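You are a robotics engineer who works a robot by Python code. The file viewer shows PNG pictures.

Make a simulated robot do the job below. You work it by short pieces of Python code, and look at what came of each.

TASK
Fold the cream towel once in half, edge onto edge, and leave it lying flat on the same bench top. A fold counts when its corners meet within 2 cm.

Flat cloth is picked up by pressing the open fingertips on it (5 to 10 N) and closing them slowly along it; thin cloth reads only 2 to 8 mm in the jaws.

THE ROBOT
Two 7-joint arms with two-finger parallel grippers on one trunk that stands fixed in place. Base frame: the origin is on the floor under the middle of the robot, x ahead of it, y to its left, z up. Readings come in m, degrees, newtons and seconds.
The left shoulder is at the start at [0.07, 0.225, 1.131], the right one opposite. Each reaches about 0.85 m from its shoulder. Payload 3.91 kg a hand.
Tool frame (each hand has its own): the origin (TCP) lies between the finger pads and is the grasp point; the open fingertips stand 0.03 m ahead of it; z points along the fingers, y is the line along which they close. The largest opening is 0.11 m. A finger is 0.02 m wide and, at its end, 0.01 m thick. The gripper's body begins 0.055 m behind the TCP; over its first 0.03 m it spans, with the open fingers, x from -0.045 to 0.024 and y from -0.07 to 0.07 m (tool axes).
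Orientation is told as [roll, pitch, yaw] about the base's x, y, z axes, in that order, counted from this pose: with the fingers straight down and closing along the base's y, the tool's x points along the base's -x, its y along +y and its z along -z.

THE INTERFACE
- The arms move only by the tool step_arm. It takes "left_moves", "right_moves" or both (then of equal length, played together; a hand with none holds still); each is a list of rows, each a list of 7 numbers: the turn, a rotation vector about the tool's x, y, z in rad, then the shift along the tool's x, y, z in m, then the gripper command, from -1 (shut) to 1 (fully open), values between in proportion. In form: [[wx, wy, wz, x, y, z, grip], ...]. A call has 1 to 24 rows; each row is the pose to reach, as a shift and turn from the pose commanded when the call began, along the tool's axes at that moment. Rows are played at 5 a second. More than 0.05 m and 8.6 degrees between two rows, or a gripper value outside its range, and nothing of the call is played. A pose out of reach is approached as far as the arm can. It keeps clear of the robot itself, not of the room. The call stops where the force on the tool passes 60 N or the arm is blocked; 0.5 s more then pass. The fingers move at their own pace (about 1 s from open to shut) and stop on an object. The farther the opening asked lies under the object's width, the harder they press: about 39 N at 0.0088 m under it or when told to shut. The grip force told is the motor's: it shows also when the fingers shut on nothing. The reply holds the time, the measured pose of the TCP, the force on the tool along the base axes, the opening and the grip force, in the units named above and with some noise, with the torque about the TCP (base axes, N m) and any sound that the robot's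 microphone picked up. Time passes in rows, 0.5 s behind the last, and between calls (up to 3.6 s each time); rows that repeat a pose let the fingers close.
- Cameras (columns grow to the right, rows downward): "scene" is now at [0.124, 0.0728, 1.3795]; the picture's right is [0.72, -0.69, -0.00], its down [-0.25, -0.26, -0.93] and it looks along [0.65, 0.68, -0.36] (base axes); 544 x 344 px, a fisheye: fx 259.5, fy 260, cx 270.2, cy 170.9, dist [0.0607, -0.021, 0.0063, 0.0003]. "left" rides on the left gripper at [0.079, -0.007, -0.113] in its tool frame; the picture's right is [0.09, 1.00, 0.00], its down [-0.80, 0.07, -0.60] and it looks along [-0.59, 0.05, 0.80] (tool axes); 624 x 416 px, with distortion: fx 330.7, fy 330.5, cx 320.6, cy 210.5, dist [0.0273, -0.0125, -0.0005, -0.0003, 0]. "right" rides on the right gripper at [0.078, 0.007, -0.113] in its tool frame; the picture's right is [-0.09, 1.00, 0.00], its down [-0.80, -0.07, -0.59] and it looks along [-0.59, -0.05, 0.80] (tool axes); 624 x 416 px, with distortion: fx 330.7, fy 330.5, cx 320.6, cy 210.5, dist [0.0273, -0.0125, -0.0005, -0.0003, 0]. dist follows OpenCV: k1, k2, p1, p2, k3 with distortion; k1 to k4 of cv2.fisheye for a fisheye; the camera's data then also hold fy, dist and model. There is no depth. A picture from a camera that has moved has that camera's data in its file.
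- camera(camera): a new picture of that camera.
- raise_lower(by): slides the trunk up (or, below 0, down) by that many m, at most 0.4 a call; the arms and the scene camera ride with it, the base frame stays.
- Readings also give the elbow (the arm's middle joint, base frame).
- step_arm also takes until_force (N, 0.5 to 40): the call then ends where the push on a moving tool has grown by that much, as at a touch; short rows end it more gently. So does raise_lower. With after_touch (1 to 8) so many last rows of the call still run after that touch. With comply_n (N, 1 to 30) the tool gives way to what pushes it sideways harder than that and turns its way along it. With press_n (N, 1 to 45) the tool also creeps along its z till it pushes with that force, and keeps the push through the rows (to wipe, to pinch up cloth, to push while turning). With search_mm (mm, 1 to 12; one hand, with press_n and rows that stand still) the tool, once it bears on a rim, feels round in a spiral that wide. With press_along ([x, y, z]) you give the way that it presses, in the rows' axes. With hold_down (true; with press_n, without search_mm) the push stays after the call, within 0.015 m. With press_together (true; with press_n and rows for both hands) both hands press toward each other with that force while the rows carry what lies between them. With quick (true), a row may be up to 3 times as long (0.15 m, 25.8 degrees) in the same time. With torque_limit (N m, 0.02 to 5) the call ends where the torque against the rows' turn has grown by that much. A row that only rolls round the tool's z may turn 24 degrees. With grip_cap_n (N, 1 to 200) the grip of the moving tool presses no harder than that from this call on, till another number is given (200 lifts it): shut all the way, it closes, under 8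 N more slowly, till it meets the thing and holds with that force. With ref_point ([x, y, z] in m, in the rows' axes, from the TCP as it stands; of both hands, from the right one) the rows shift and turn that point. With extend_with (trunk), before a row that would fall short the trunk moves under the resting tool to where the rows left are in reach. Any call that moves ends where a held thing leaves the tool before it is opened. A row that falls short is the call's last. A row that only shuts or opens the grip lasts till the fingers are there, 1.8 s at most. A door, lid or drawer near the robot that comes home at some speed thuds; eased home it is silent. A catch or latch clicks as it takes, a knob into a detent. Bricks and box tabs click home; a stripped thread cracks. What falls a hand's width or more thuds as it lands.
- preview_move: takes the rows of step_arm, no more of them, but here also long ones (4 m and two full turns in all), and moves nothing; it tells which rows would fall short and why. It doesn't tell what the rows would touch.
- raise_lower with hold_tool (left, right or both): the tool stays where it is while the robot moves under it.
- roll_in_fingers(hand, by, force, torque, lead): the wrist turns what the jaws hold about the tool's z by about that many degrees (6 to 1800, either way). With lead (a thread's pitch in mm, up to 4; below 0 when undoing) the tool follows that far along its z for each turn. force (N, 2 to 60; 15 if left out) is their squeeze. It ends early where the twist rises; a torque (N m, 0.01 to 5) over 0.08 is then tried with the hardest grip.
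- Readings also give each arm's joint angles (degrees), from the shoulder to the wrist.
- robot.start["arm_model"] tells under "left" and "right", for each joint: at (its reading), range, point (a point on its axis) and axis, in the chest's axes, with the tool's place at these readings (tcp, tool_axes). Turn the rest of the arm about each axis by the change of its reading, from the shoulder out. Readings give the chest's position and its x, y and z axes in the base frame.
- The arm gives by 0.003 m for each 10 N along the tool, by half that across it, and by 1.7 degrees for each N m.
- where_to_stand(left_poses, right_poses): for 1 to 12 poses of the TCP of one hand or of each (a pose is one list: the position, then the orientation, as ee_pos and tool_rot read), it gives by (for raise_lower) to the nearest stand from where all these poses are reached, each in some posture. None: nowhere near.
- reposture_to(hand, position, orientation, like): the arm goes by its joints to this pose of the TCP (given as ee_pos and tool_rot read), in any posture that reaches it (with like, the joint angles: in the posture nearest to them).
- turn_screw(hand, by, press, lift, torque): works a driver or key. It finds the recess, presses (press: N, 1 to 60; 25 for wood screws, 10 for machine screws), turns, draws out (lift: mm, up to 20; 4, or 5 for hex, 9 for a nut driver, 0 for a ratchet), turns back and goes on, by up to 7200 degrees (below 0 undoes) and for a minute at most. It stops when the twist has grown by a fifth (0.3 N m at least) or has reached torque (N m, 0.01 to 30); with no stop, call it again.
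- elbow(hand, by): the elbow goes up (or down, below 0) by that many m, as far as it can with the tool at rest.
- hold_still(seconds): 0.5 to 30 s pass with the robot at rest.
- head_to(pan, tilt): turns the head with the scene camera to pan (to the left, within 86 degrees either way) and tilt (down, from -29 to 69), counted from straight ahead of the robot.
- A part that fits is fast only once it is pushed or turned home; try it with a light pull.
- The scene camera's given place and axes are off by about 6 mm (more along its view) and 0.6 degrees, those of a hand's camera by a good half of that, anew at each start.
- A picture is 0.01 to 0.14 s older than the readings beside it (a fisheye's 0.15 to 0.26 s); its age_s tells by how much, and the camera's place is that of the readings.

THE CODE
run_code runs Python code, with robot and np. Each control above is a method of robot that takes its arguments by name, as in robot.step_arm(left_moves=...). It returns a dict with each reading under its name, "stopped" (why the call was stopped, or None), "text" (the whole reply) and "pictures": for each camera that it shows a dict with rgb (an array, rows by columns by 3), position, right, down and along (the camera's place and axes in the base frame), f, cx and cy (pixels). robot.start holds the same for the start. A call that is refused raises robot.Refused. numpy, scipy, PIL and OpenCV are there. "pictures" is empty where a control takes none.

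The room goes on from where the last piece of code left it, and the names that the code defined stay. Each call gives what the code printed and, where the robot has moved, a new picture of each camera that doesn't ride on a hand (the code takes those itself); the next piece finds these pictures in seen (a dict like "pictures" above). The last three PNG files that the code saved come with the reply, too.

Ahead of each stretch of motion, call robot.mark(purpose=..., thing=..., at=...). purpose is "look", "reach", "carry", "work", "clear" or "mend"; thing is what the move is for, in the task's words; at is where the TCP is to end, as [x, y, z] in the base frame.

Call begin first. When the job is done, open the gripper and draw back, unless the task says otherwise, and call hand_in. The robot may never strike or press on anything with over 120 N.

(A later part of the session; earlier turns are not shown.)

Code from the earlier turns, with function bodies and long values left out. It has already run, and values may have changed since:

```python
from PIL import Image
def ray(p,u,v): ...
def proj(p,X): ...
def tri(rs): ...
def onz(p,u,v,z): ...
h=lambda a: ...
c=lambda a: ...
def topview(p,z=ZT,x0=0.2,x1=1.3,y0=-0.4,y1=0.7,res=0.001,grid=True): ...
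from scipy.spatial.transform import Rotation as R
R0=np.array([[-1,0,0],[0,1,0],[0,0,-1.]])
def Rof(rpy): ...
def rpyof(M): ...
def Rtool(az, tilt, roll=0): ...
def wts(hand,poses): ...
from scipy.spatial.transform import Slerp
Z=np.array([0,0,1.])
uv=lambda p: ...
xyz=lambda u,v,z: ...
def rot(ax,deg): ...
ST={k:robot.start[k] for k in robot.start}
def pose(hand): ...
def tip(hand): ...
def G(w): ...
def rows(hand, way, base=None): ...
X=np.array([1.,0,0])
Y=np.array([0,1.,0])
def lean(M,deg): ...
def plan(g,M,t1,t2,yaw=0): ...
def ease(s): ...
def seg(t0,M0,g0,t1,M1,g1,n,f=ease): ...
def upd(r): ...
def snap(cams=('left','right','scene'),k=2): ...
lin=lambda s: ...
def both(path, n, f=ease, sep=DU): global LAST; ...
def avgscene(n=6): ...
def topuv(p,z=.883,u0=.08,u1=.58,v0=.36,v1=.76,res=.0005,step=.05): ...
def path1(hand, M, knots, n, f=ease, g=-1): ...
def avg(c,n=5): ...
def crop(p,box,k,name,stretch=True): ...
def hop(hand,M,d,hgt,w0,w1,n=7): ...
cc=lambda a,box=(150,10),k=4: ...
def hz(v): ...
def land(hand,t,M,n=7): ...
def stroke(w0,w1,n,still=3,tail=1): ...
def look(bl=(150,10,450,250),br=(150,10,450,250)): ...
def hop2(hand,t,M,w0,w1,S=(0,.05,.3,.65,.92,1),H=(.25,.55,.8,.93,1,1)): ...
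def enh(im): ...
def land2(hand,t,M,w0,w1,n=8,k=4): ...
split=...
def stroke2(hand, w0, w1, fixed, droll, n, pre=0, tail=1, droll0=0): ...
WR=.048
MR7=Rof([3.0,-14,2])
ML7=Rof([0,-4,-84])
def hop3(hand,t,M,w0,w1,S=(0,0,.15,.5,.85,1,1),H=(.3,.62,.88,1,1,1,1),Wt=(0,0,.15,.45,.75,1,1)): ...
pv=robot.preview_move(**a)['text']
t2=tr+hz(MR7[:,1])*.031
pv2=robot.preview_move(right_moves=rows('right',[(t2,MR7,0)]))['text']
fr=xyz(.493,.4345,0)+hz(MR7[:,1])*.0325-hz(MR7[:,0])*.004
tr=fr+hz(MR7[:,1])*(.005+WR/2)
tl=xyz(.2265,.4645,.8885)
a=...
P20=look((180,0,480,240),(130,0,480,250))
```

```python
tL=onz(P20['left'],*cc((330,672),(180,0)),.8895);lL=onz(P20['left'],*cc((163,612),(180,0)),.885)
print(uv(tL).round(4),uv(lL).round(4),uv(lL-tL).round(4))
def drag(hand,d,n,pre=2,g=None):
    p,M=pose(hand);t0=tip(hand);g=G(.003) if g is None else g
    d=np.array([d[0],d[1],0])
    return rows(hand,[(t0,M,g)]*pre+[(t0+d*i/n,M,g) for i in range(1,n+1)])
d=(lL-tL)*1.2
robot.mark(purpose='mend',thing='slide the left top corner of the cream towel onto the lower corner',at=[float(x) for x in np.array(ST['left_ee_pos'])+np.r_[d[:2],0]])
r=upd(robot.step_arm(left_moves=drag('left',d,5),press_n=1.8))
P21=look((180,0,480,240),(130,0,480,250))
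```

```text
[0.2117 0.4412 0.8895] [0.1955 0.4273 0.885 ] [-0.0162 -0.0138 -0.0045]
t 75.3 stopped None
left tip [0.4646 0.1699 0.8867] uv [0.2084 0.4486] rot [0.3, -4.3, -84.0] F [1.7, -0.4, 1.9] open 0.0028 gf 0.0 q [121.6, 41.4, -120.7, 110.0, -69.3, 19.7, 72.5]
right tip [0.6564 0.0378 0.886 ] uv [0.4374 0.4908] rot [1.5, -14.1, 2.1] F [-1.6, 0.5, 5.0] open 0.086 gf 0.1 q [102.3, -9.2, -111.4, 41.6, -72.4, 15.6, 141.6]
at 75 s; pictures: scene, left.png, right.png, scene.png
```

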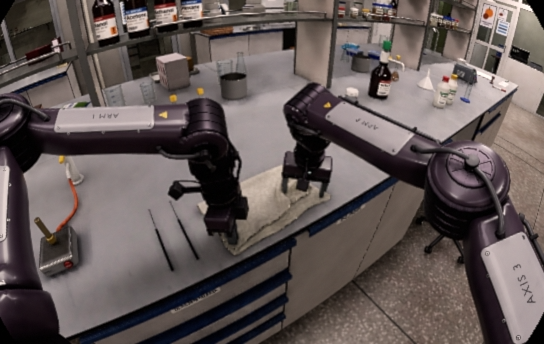

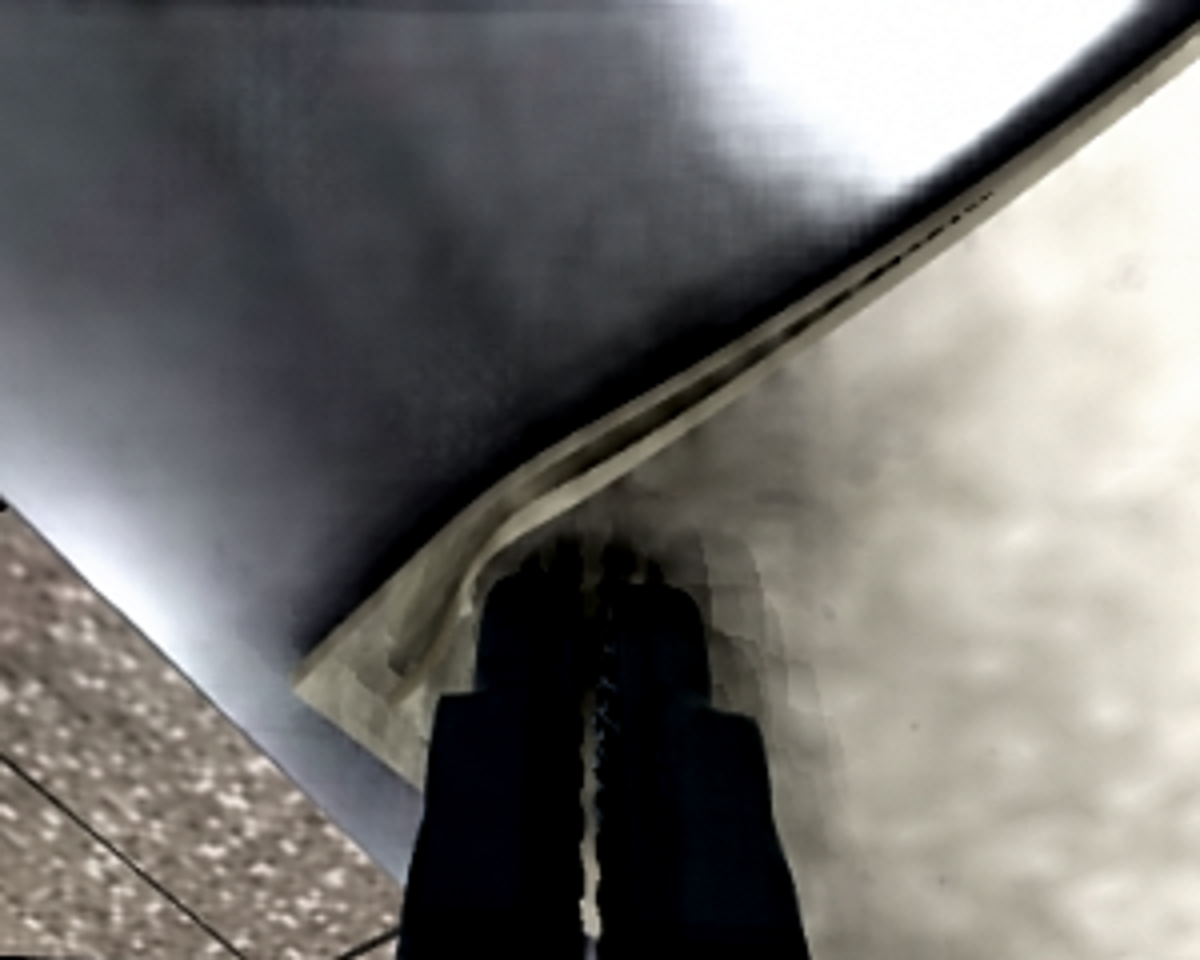

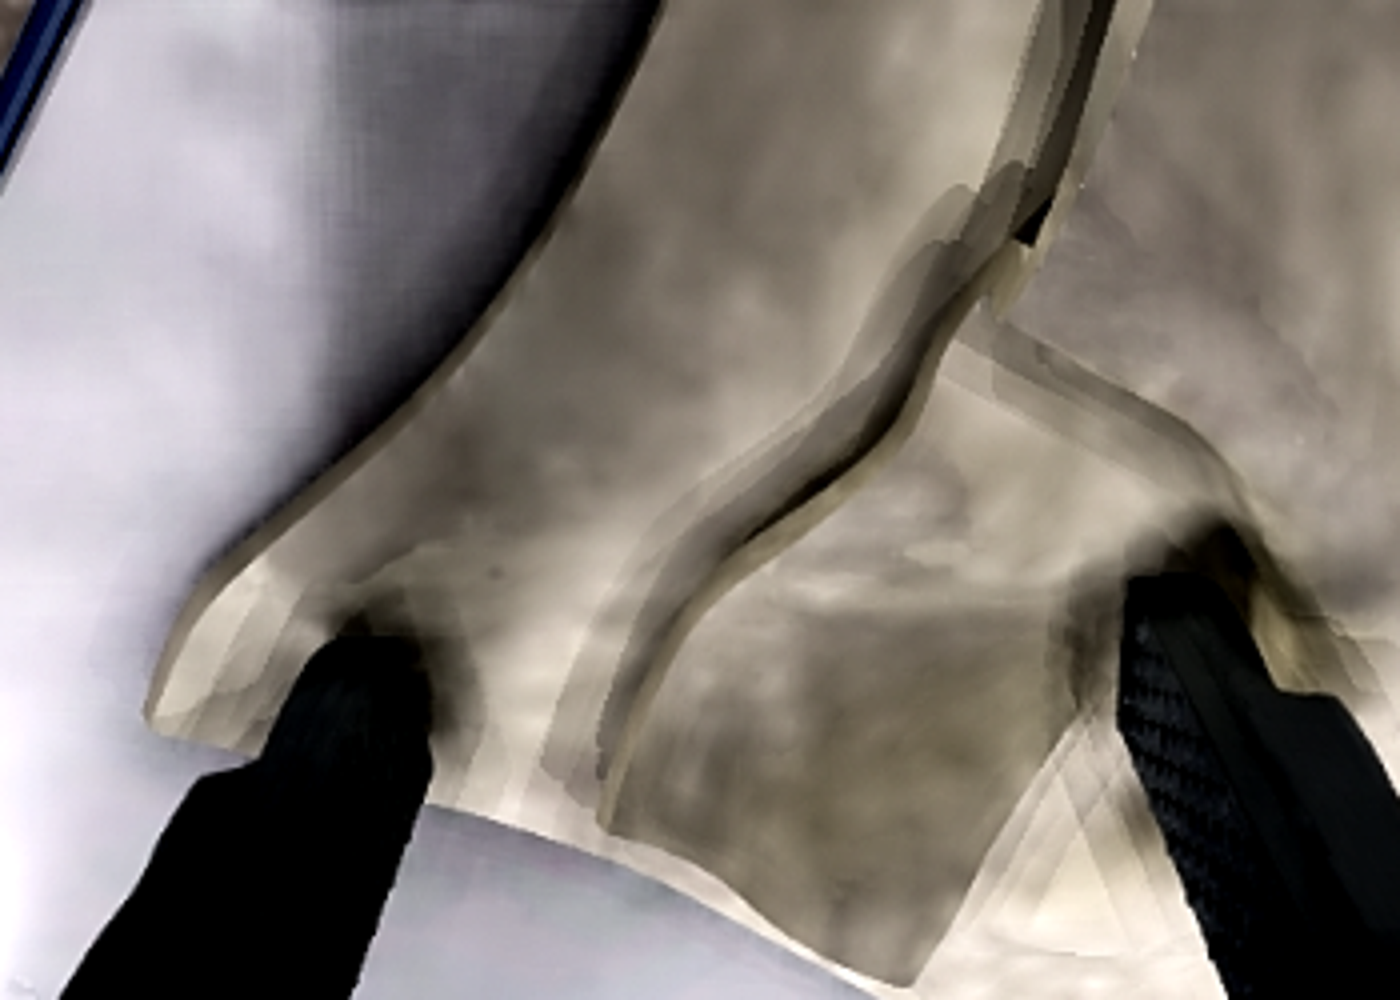

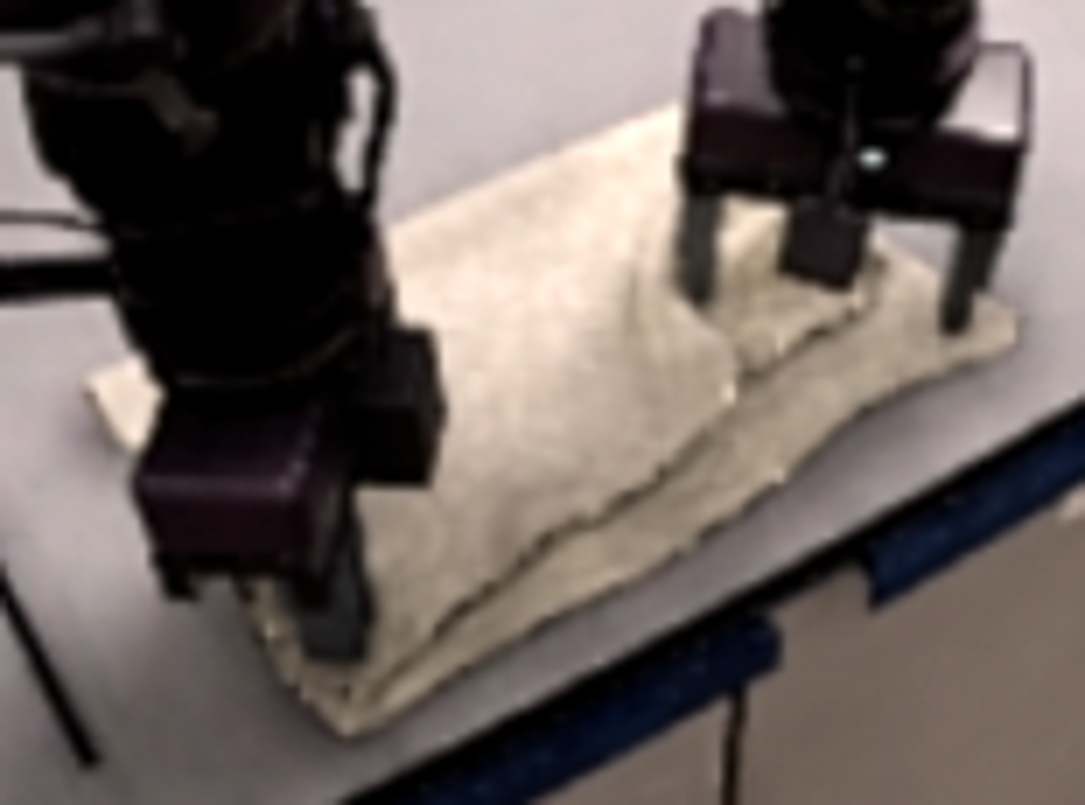

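```python
tL=onz(P21['left'],*cc((392,705),(180,0)),.8885);lL=onz(P21['left'],*cc((293,688),(180,0)),.885)
print(uv(tL).round(4),uv(lL).round(4),uv(lL-tL).round(4))
for z in(.889,.895,.90): print(uv(onz(P21['right'],*cc((600,830),(130,0)),z)).round(4))
print(uv(onz(P21['right'],*cc((148,728),(130,0)),.886)).round(4))
Image.fromarray(enh(topuv(P21['right'],.888,.30,.52,.40,.62,.00022,.02))).save('topr.png')
PS=avg('scene',12)
Image.fromarray(enh(topuv(PS,.887,.12,.54,.38,.68,.0004,.05))).save('top.png')
```

```text
[0.1999 0.4292 0.8885] [0.1926 0.4187 0.885 ] [-0.0072 -0.0105 -0.0035]
[0.4726 0.4933 0.889 ]
[0.4668 0.4891 0.895 ]
[0.462  0.4857 0.9   ]
[0.4954 0.4398 0.886 ]
at 75 s; pictures: topr.png, top.png
```

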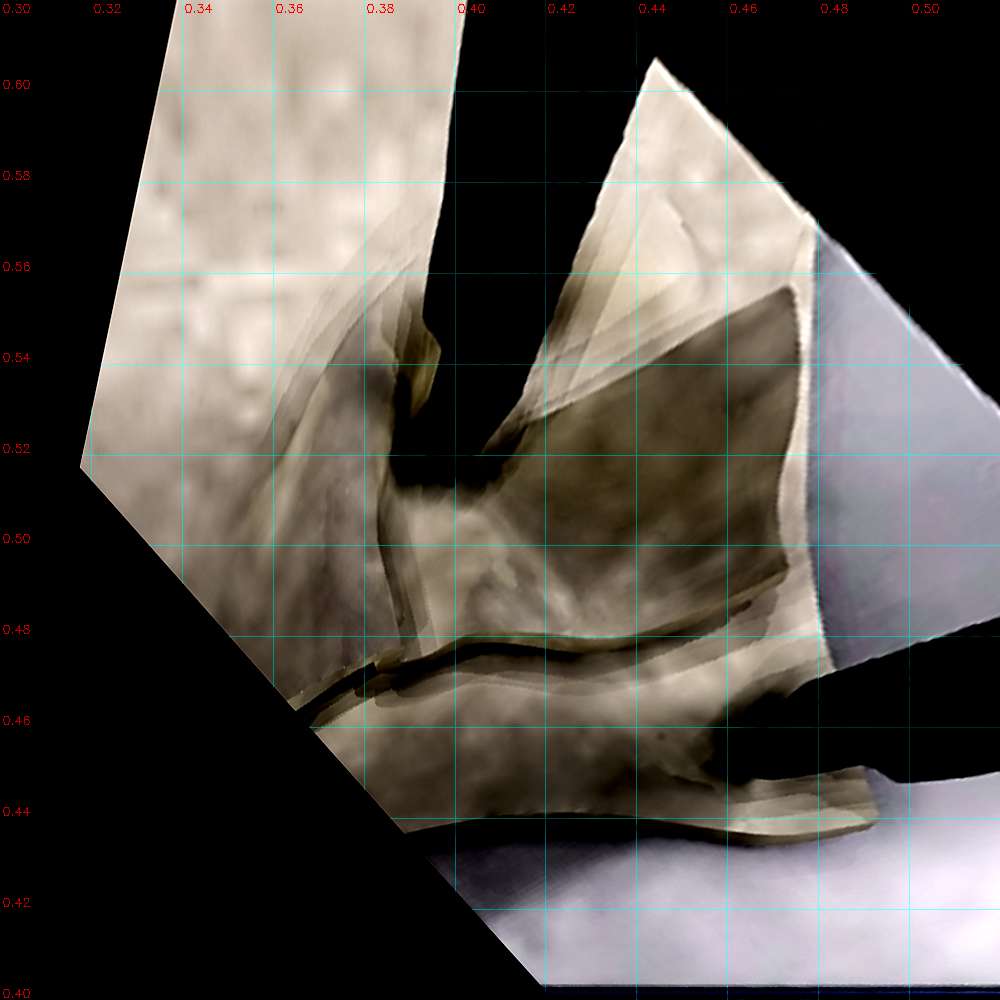

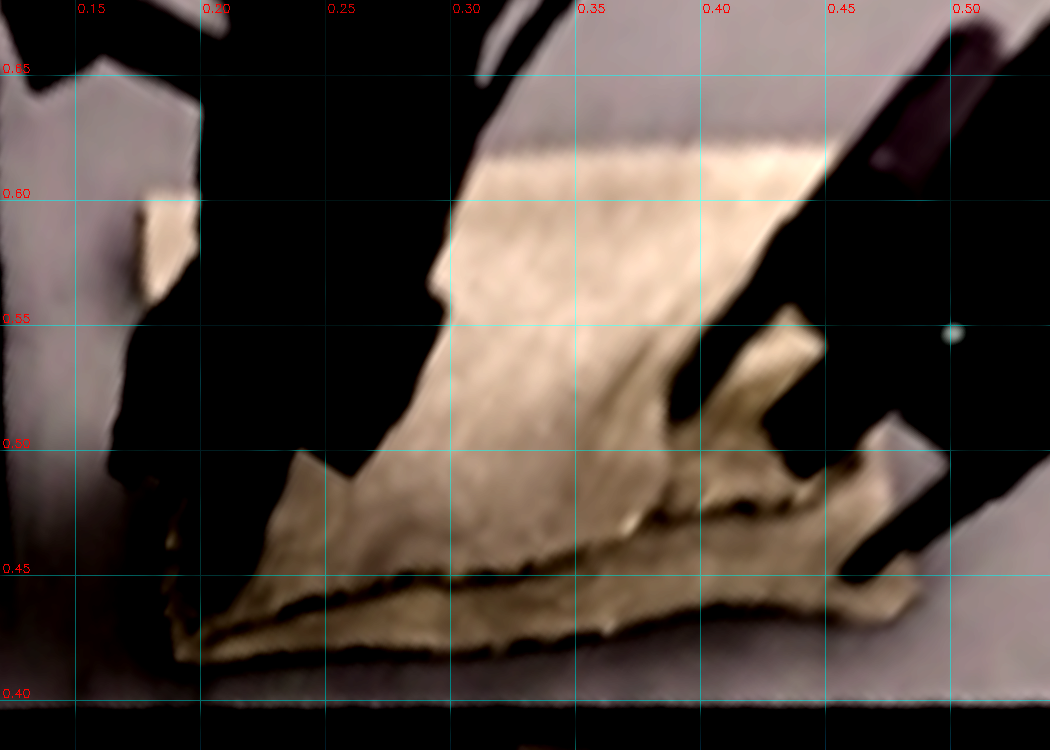

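```python
ML8=rot(Y,-10)@rot(X,-15)@rot(Z,-90)@R0
MR8=Rof([0,-14,0])
pl=xyz(.385,.595,.925);tr=xyz(.458,.502,.925)
print(ML8[:,2].round(2),pl.round(3),tr.round(3))
def arc(hand,t,M,w0,w1,n,top,lag=2,wlag=3):
    t0=tip(hand);sl=Slerp([0,1],R.from_matrix([pose(hand)[1],M]));w=[]
    for i in range(1,n+1):
        s=ease(max(0,(i-lag+.5)/(n-lag+.5)));up=np.sin(min(1,i/4)*np.pi/2)
        z=t0[2]+(top-t0[2])*up+(t[2]-top)*ease(max(0,(i-n+4)/4))
        k=min(1,max(0,(i-wlag)/(n-wlag-2)))
        w.append((np.r_[(t0+(t-t0)*s)[:2],z],sl(s).as_matrix(),G(w0+(w1-w0)*k)))
    return w
wl=arc('left',xyz(.385,.595,.905),ML8,.003,.003,13,.935);wr=arc('right',tr,MR8,.086,.003,13,.935)
a=dict(left_moves=rows('left',wl),right_moves=rows('right',wr))
pv=robot.preview_move(**a)['text'];print(pv)
pv2=robot.preview_move(left_moves=rows('left',wl+[(xyz(.385,.595,.888),ML8,-1)]*2),right_moves=rows('right',wr+[(xyz(.455,.505,.887),MR8,-1),(xyz(.48,.44,.887),MR8,-1)]))['text'];print(pv2)
if pv.startswith('every row') and pv2.startswith('every row'):
    robot.mark(purpose='mend',thing='right top corner of the cream towel',at=[float(x) for x in tr-.03*MR8[:,2]])
    r=upd(robot.step_arm(**a))
    P22=look((130,0,480,240),(130,0,480,250))
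    Image.fromarray(enh(topuv(P22['right'],.888,.30,.52,.40,.62,.00022,.02))).save('left.png')
```

```text
[ 0.17 -0.26 -0.95] [0.693 0.148 0.925] [0.679 0.031 0.925]
every row is in reach
every row is in reach
t 79.1 stopped None
left tip [0.6927 0.1505 0.9057] uv [0.3834 0.5962] rot [10.2, -14.8, -92.6] F [-0.5, 0.2, -0.3] open 0.0028 gf 0.1 q [109.1, 18.0, -124.5, 53.3, -57.3, 36.8, 43.4]
right tip [0.679  0.0315 0.9231] uv [0.4578 0.5024] rot [-0.1, -13.9, 0.5] F [0.6, 0.1, 0.8] open 0.0034 gf 0.1 q [106.9, -18.6, -130.4, 29.4, -69.0, 36.7, 143.7]
at 79 s; pictures: scene, right.png, scene.png, left.png
```

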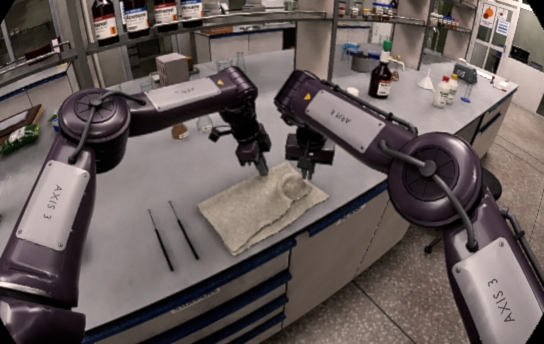

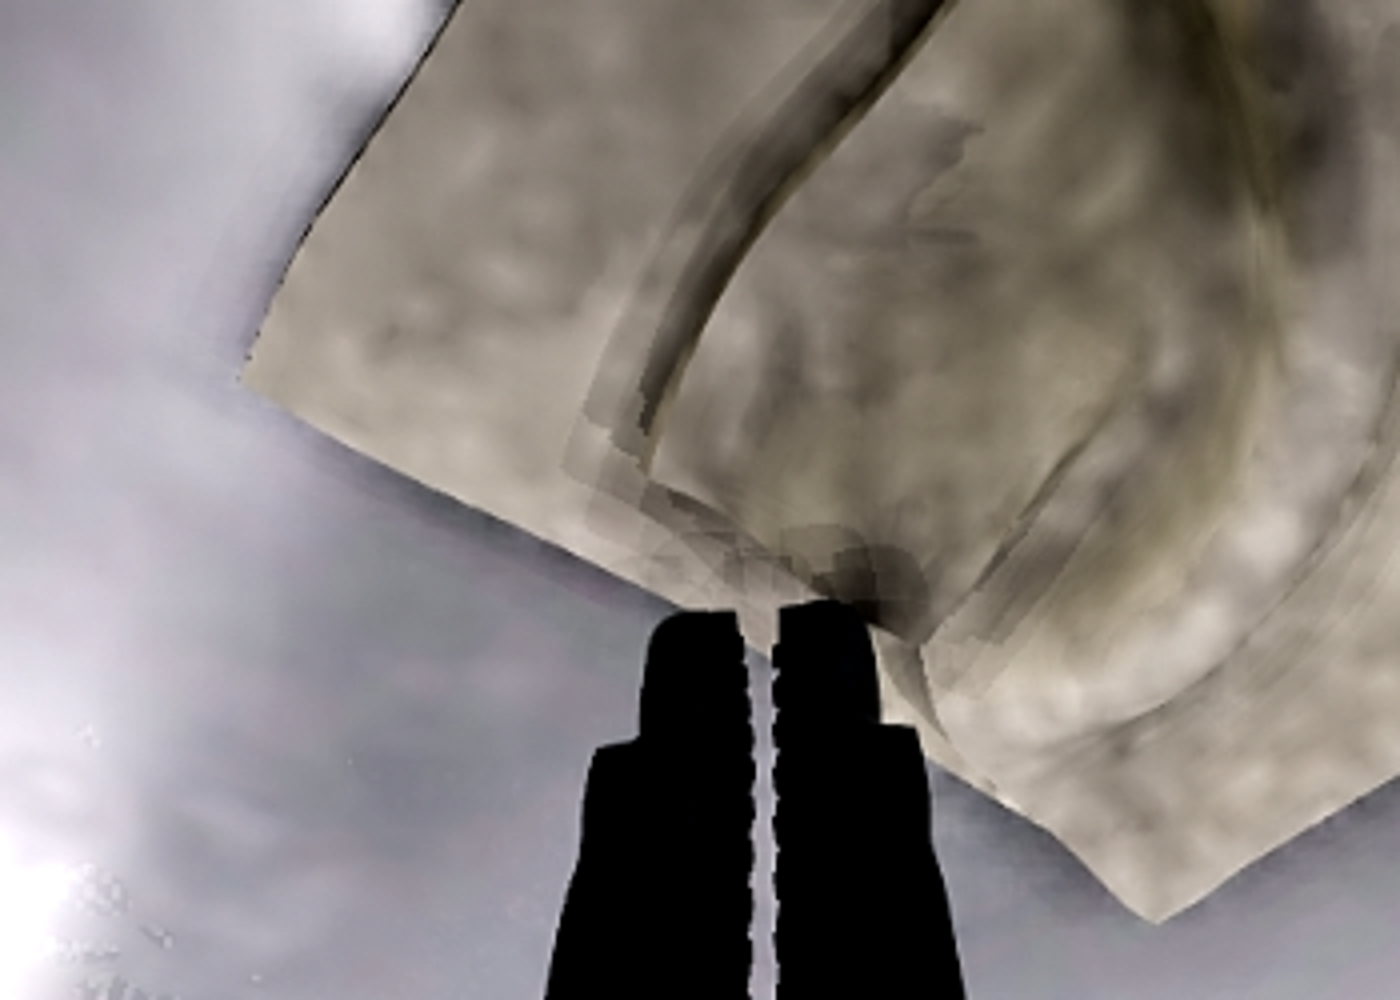

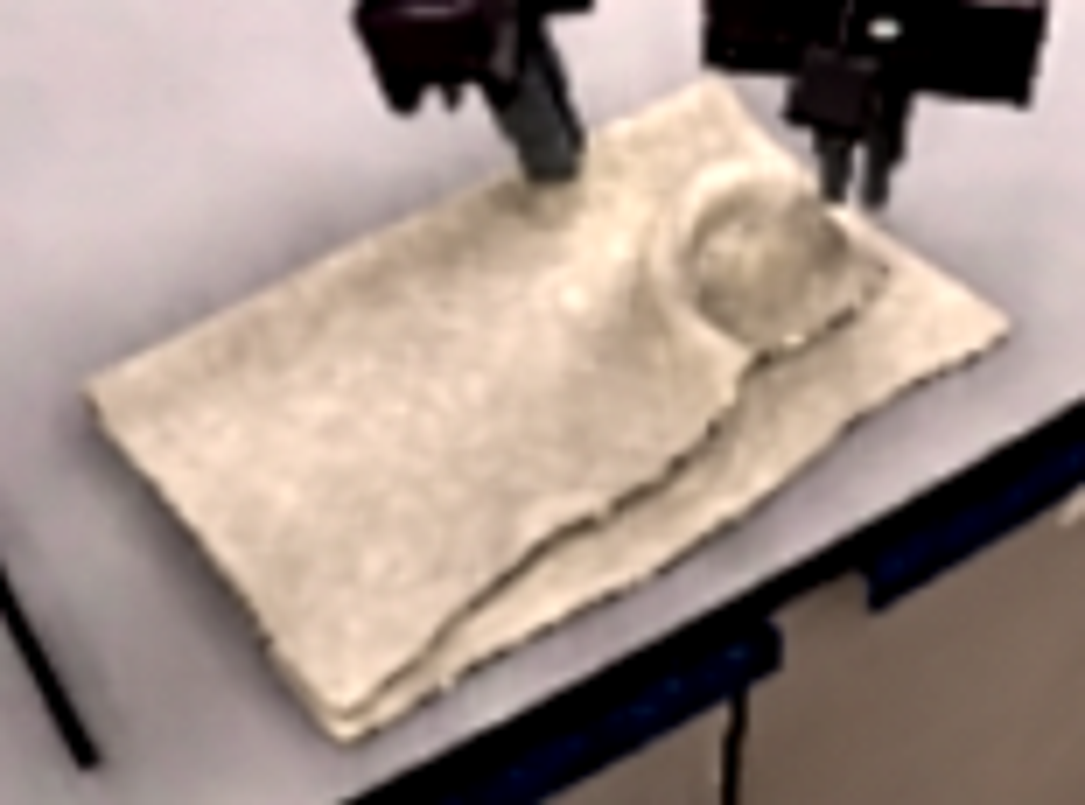

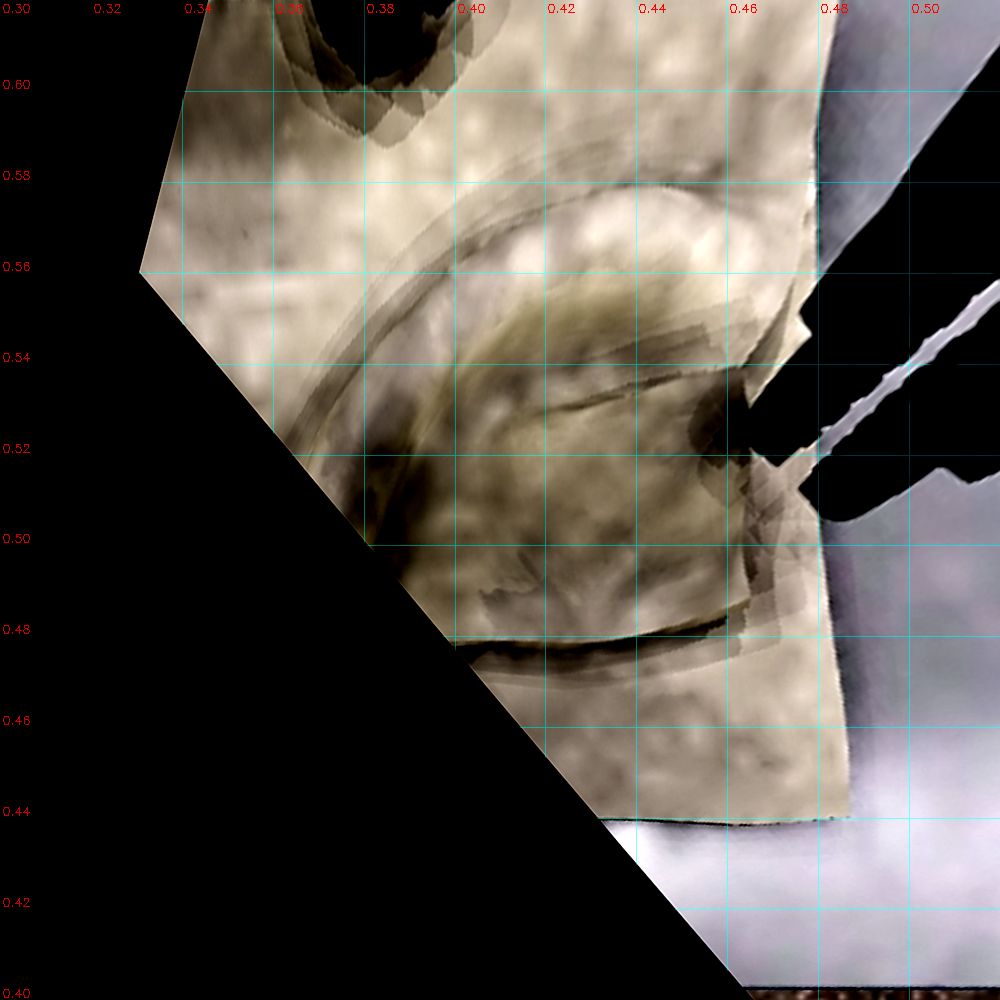

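```python
tr=xyz(.452,.508,.8875);pl=xyz(.388,.598,.8885)
a=dict(left_moves=rows('left',land2('left',pl,ML8,.003,.003,n=7)),right_moves=rows('right',land2('right',tr,MR8,.003,.003,n=7)))
robot.mark(purpose='mend',thing='hold the cream towel and touch its right top corner',at=[float(x) for x in tr-.03*MR8[:,2]])
r=upd(robot.step_arm(until_force=3,**a))
M=pose('left')[1]
r=upd(robot.step_arm(left_moves=[[0,0,0,0,0,0,G(.003)]]*4,press_n=9,press_along=[float(x) for x in M.T@(-Z)],hold_down=True))
P23=look((130,0,480,240),(130,0,480,250))
```

```text
t 81.8 stopped stopped in row 7 (right hand): the force on the tool changed by as much as was asked; the commanded pose now lies on the row's line, as far along as the tool got
left tip [0.6986 0.1468 0.8906] uv [0.3901 0.5978] rot [10.2, -14.8, -92.6] F [0.5, -0.3, 1.7] open 0.0028 gf 0.1 q [106.9, 16.5, -124.9, 50.5, -56.2, 37.0, 43.0]
right tip [0.679  0.0415 0.8907] uv [0.4508 0.5094] rot [-0.1, -13.8, 0.2] F [0.7, -0.1, 1.5] open 0.0021 gf 0.0 q [104.3, -20.6, -135.8, 30.0, -63.2, 38.5, 149.8]
t 82.9 stopped None
left tip [0.6982 0.1482 0.8886] uv [0.3889 0.5985] rot [10.5, -14.8, -92.7] F [0.2, -0.1, 8.4] open 0.0027 gf 0.1 q [106.5, 16.6, -124.7, 50.4, -55.9, 36.7, 42.9]
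right tip [0.6777 0.0412 0.89  ] uv [0.4501 0.5084] rot [0.0, -13.9, 0.1] F [-0.1, 1.0, 1.2] open 0.0023 gf 0.1 q [104.2, -20.5, -135.9, 29.8, -63.1, 38.6, 149.8]
at 83 s; pictures: scene, left.png, right.png, scene.png
```

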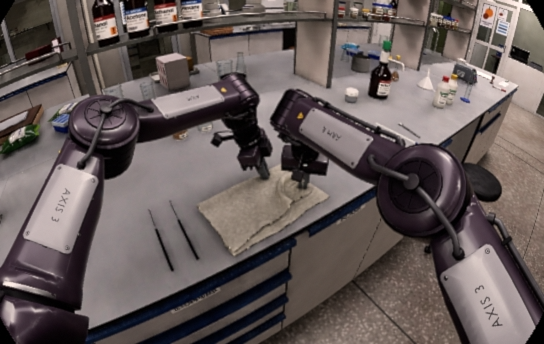

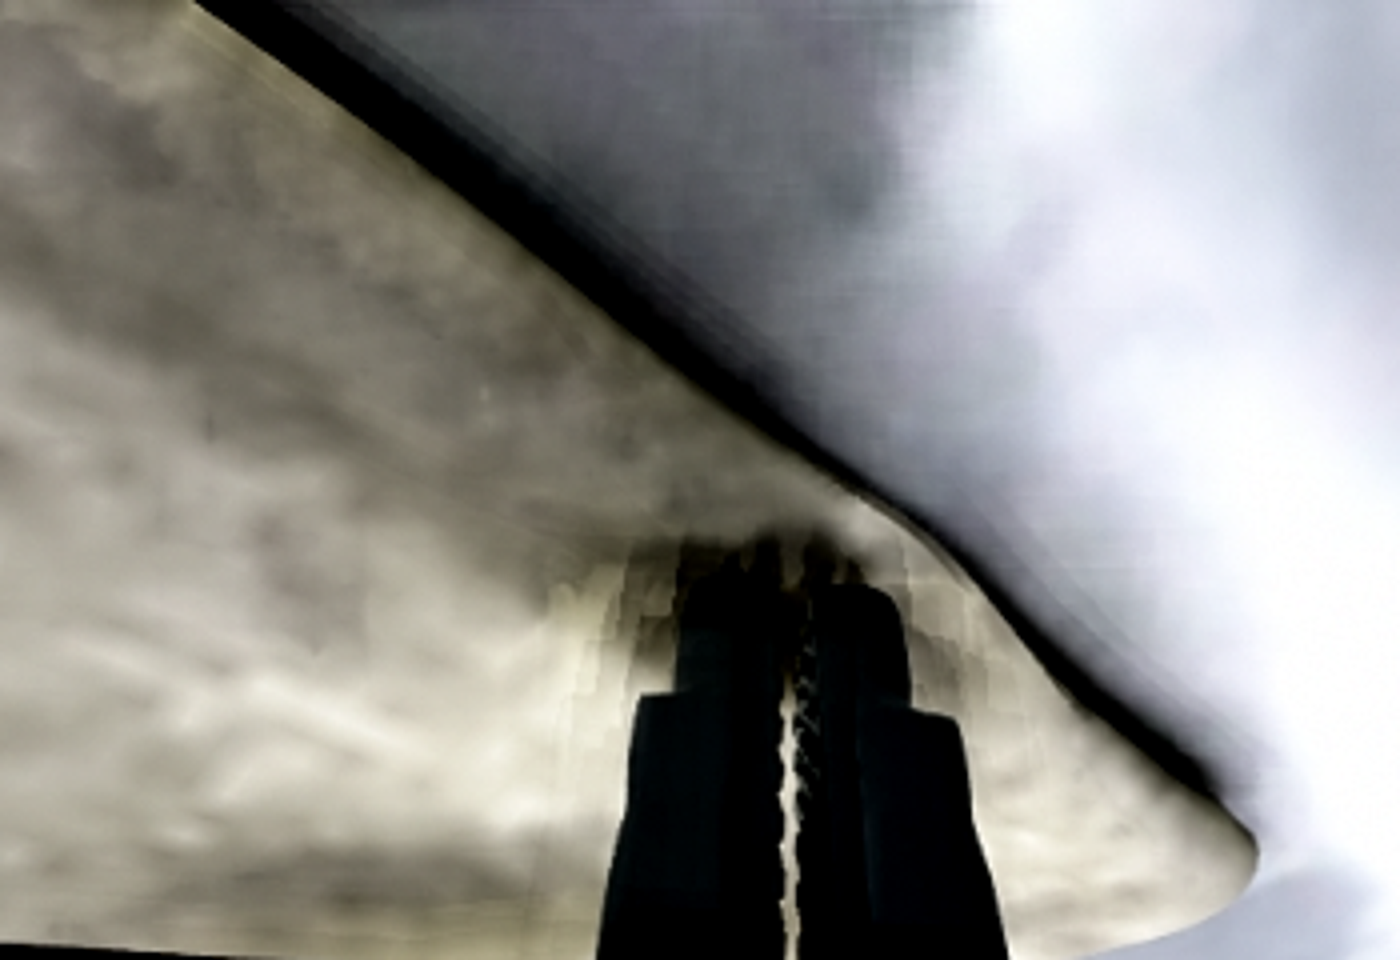

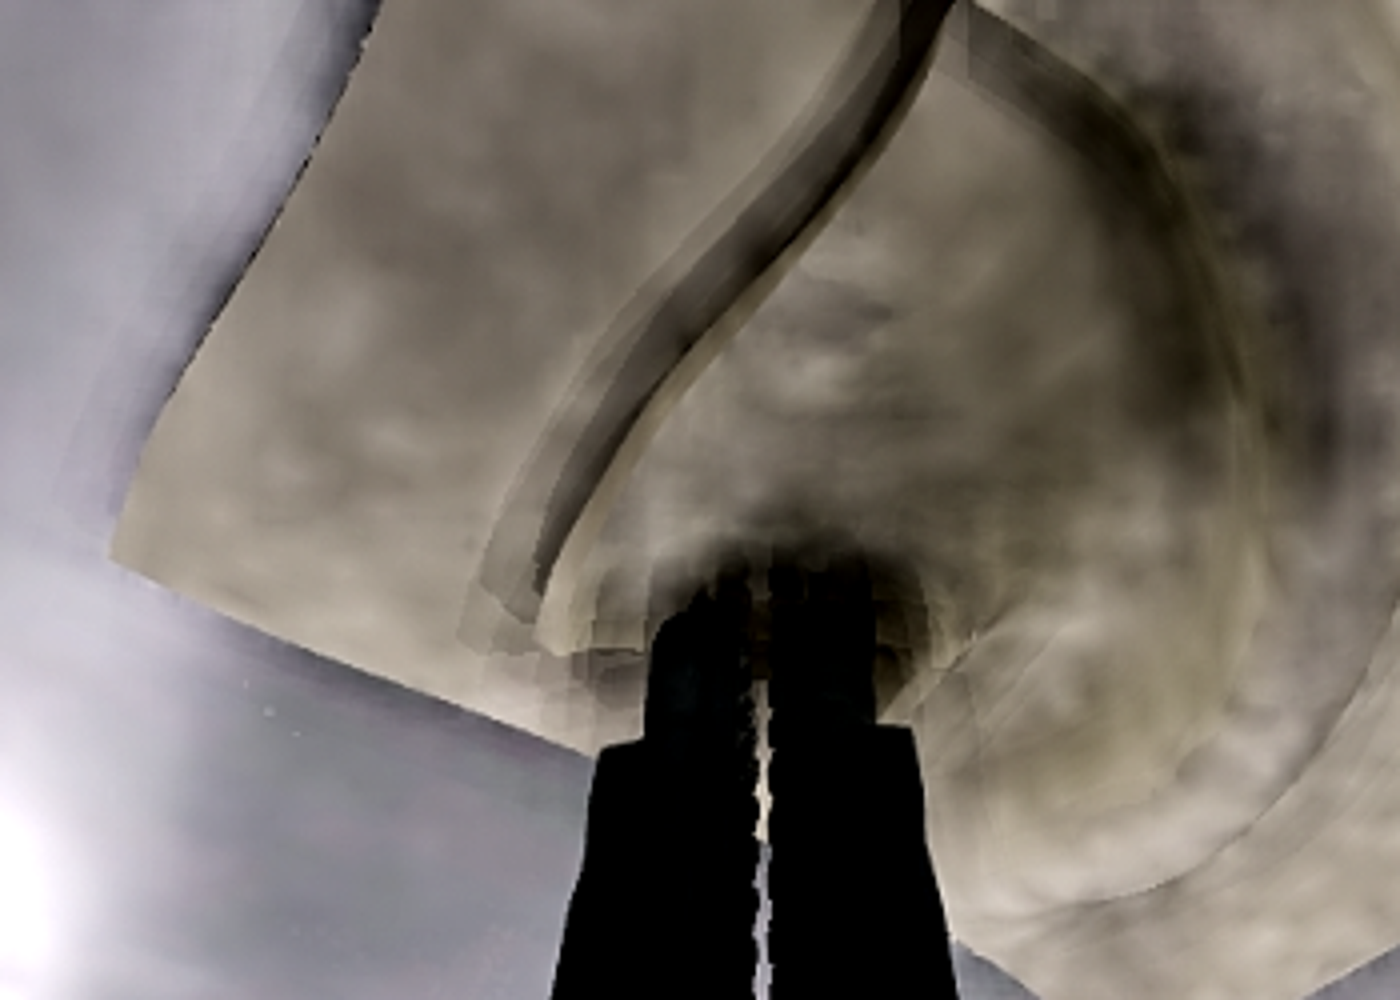

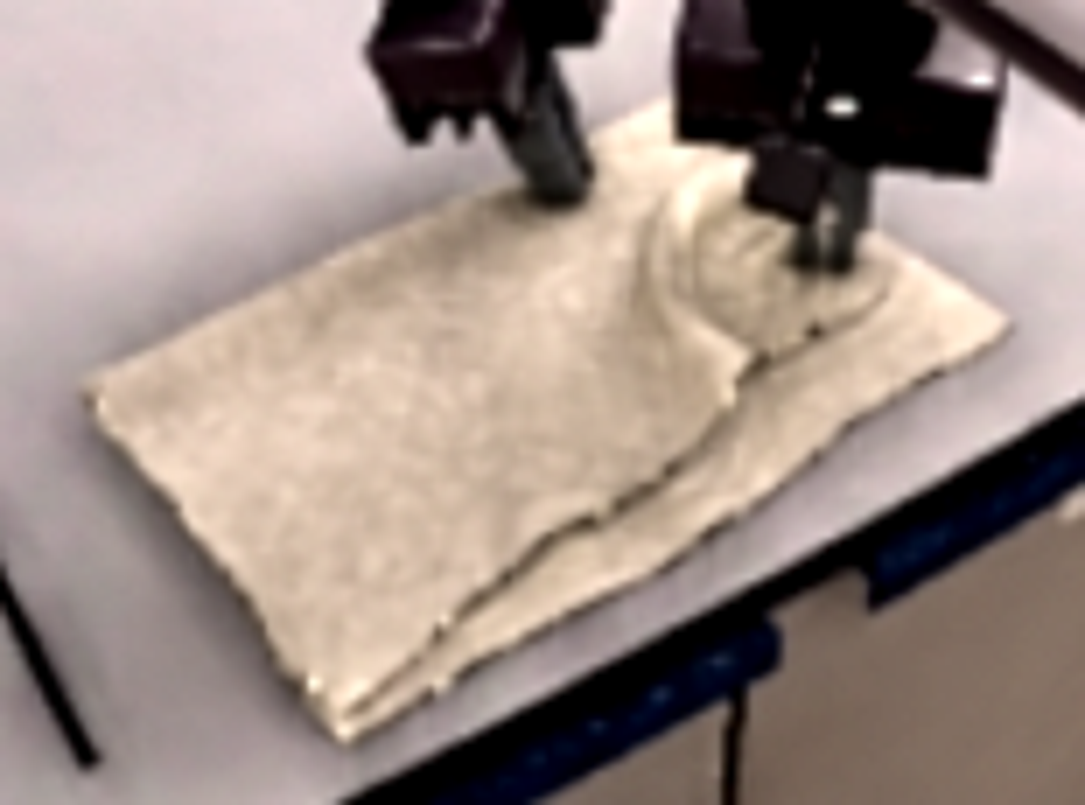

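```python
tR=onz(P23['right'],*cc((533,640),(130,0)),.890);lR=onz(P23['right'],*cc((107,557),(130,0)),.885)
print(uv(tR).round(4),uv(lR).round(4),uv(lR-tR).round(4))
d=(lR-tR)*.75
robot.mark(purpose='mend',thing='slide the right top corner of the cream towel onto the lower corner',at=[float(x) for x in np.array(ST['right_ee_pos'])+np.r_[d[:2],0]])
r=upd(robot.step_arm(right_moves=drag('right',d,6,pre=1),press_n=1.6))
P24=look((130,0,480,240),(130,0,480,250))
```

```text
[0.4649 0.4848 0.89  ] [0.4892 0.4423 0.885 ] [ 0.0243 -0.0425 -0.005 ]
t 84.7 stopped None
left tip [0.6982 0.148  0.8886] uv [0.389  0.5984] rot [10.5, -14.8, -92.7] F [-0.7, 0.1, 7.6] open 0.0027 gf 0.0 q [106.5, 16.6, -124.8, 50.3, -55.9, 36.9, 42.9]
right tip [0.6673 0.0054 0.8887] uv [0.468  0.4756] rot [-0.1, -14.0, 0.1] F [0.0, 1.6, 2.2] open 0.0025 gf 0.0 q [108.1, -8.6, -126.4, 46.7, -64.0, 27.4, 150.5]
at 85 s; pictures: scene, left.png, right.png, scene.png
```

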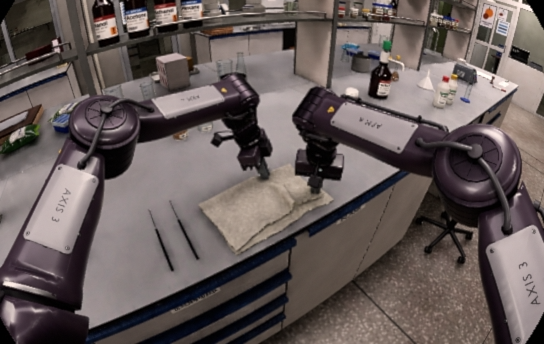

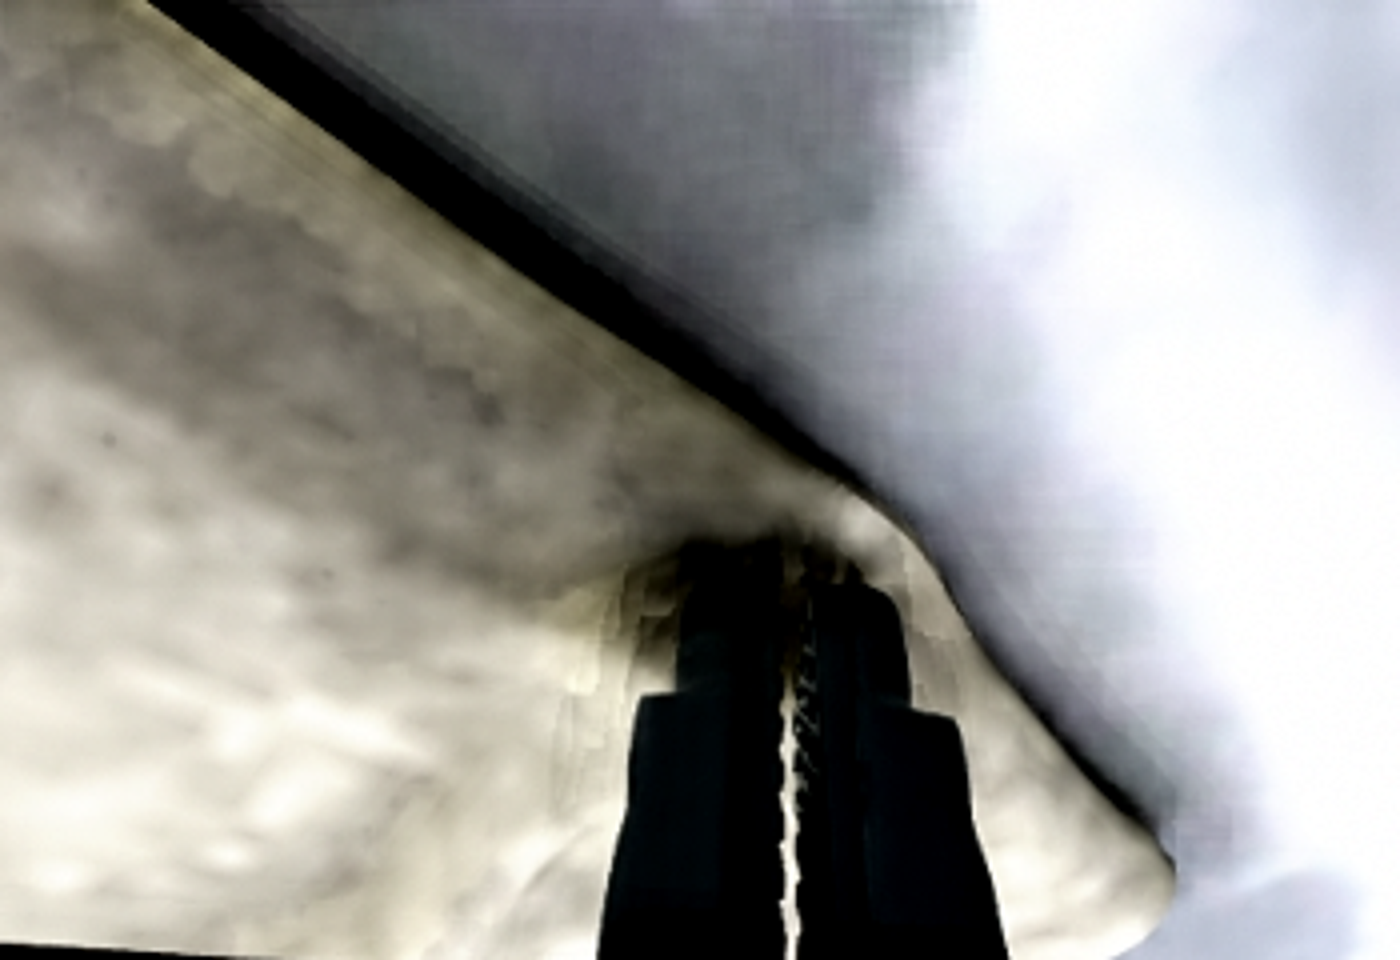

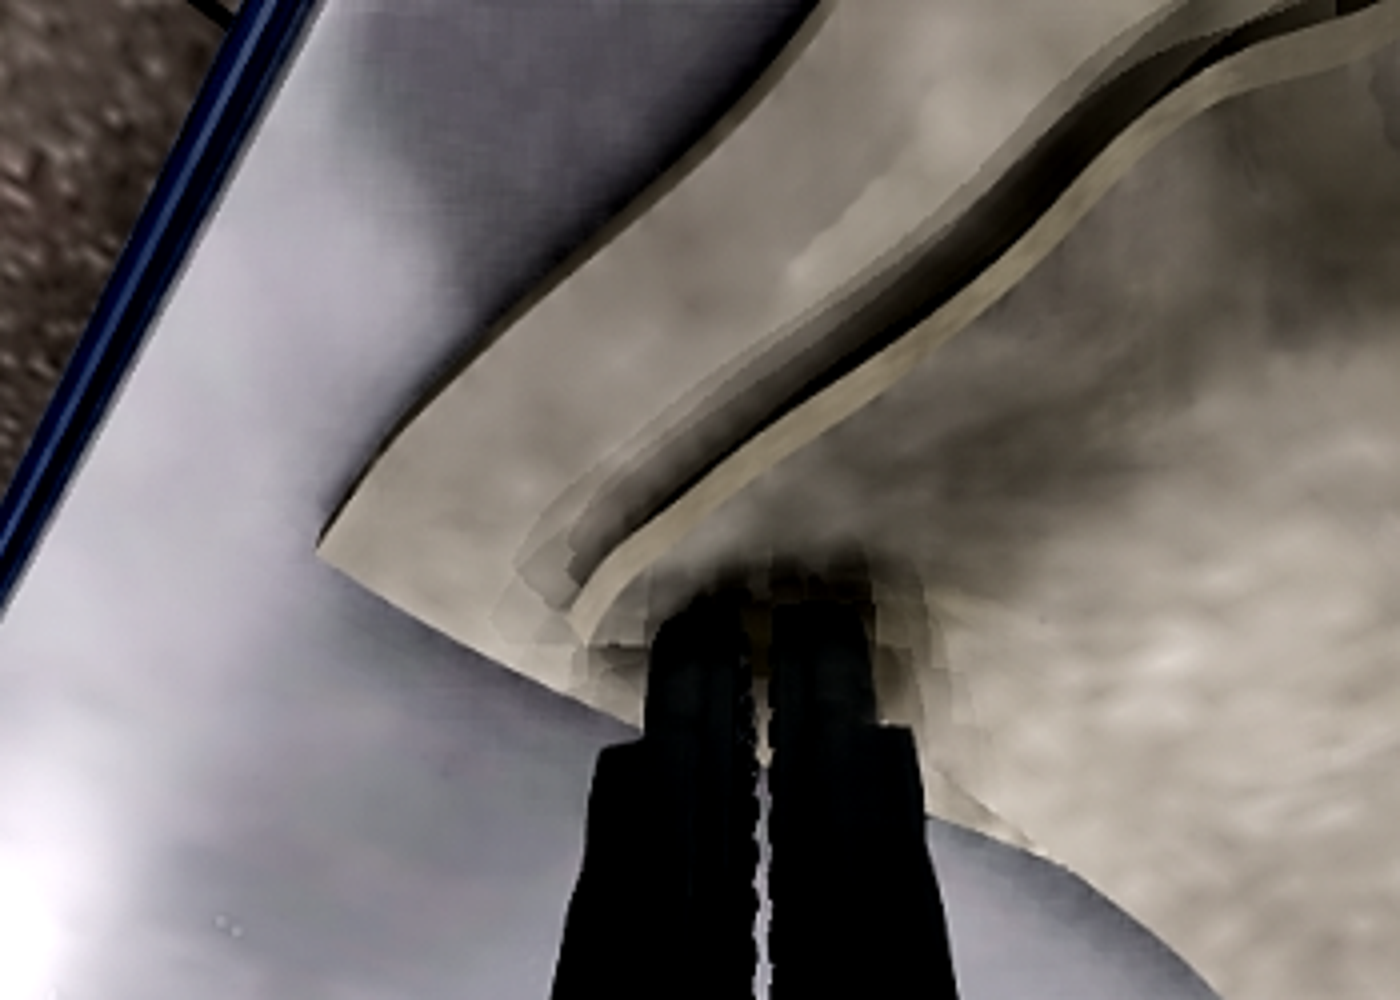

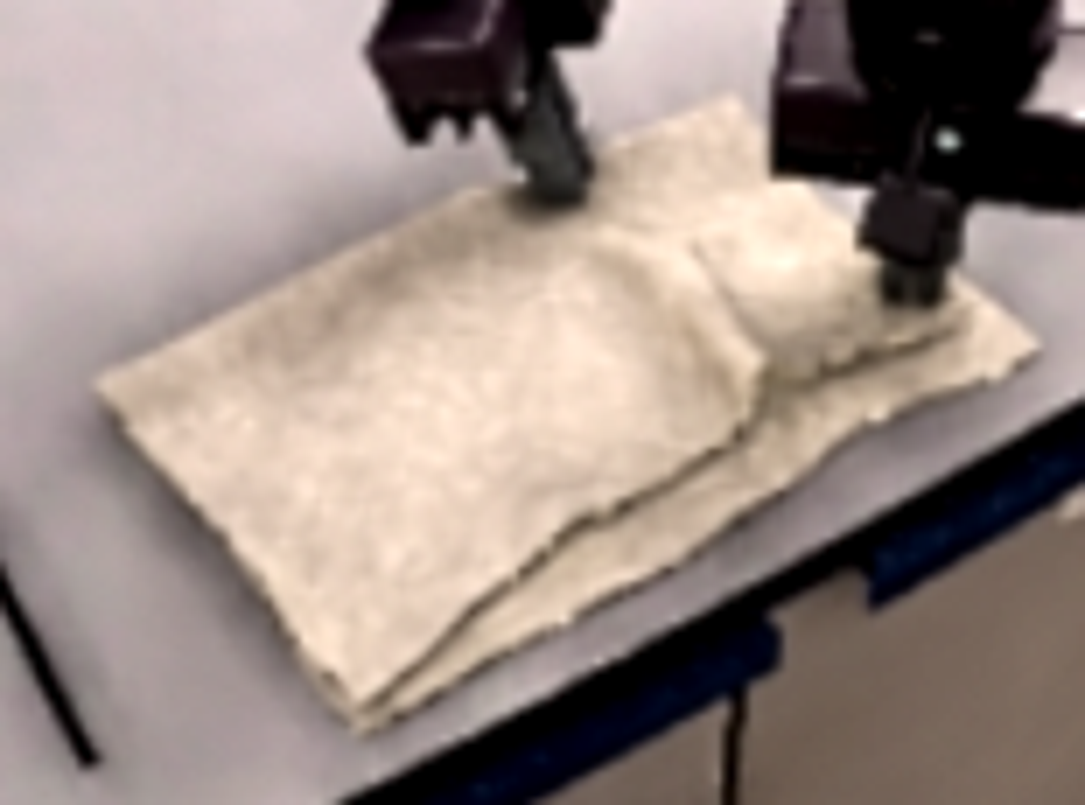

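```python
tR=onz(P24['right'],*cc((585,643),(130,0)),.891);lR=onz(P24['right'],*cc((316,550),(130,0)),.885)
print(uv(tR).round(4),uv(lR).round(4),uv(lR-tR).round(4))
Image.fromarray(enh(topuv(P24['right'],.888,.30,.54,.39,.63,.00024,.02))).save('topr.png')
PS=avg('scene',12)
Image.fromarray(enh(topuv(PS,.887,.12,.54,.38,.68,.0004,.05))).save('top.png')
```

```text
[0.4767 0.4549 0.891 ] [0.4891 0.4257 0.885 ] [ 0.0124 -0.0291 -0.006 ]
at 85 s; pictures: topr.png, top.png
```

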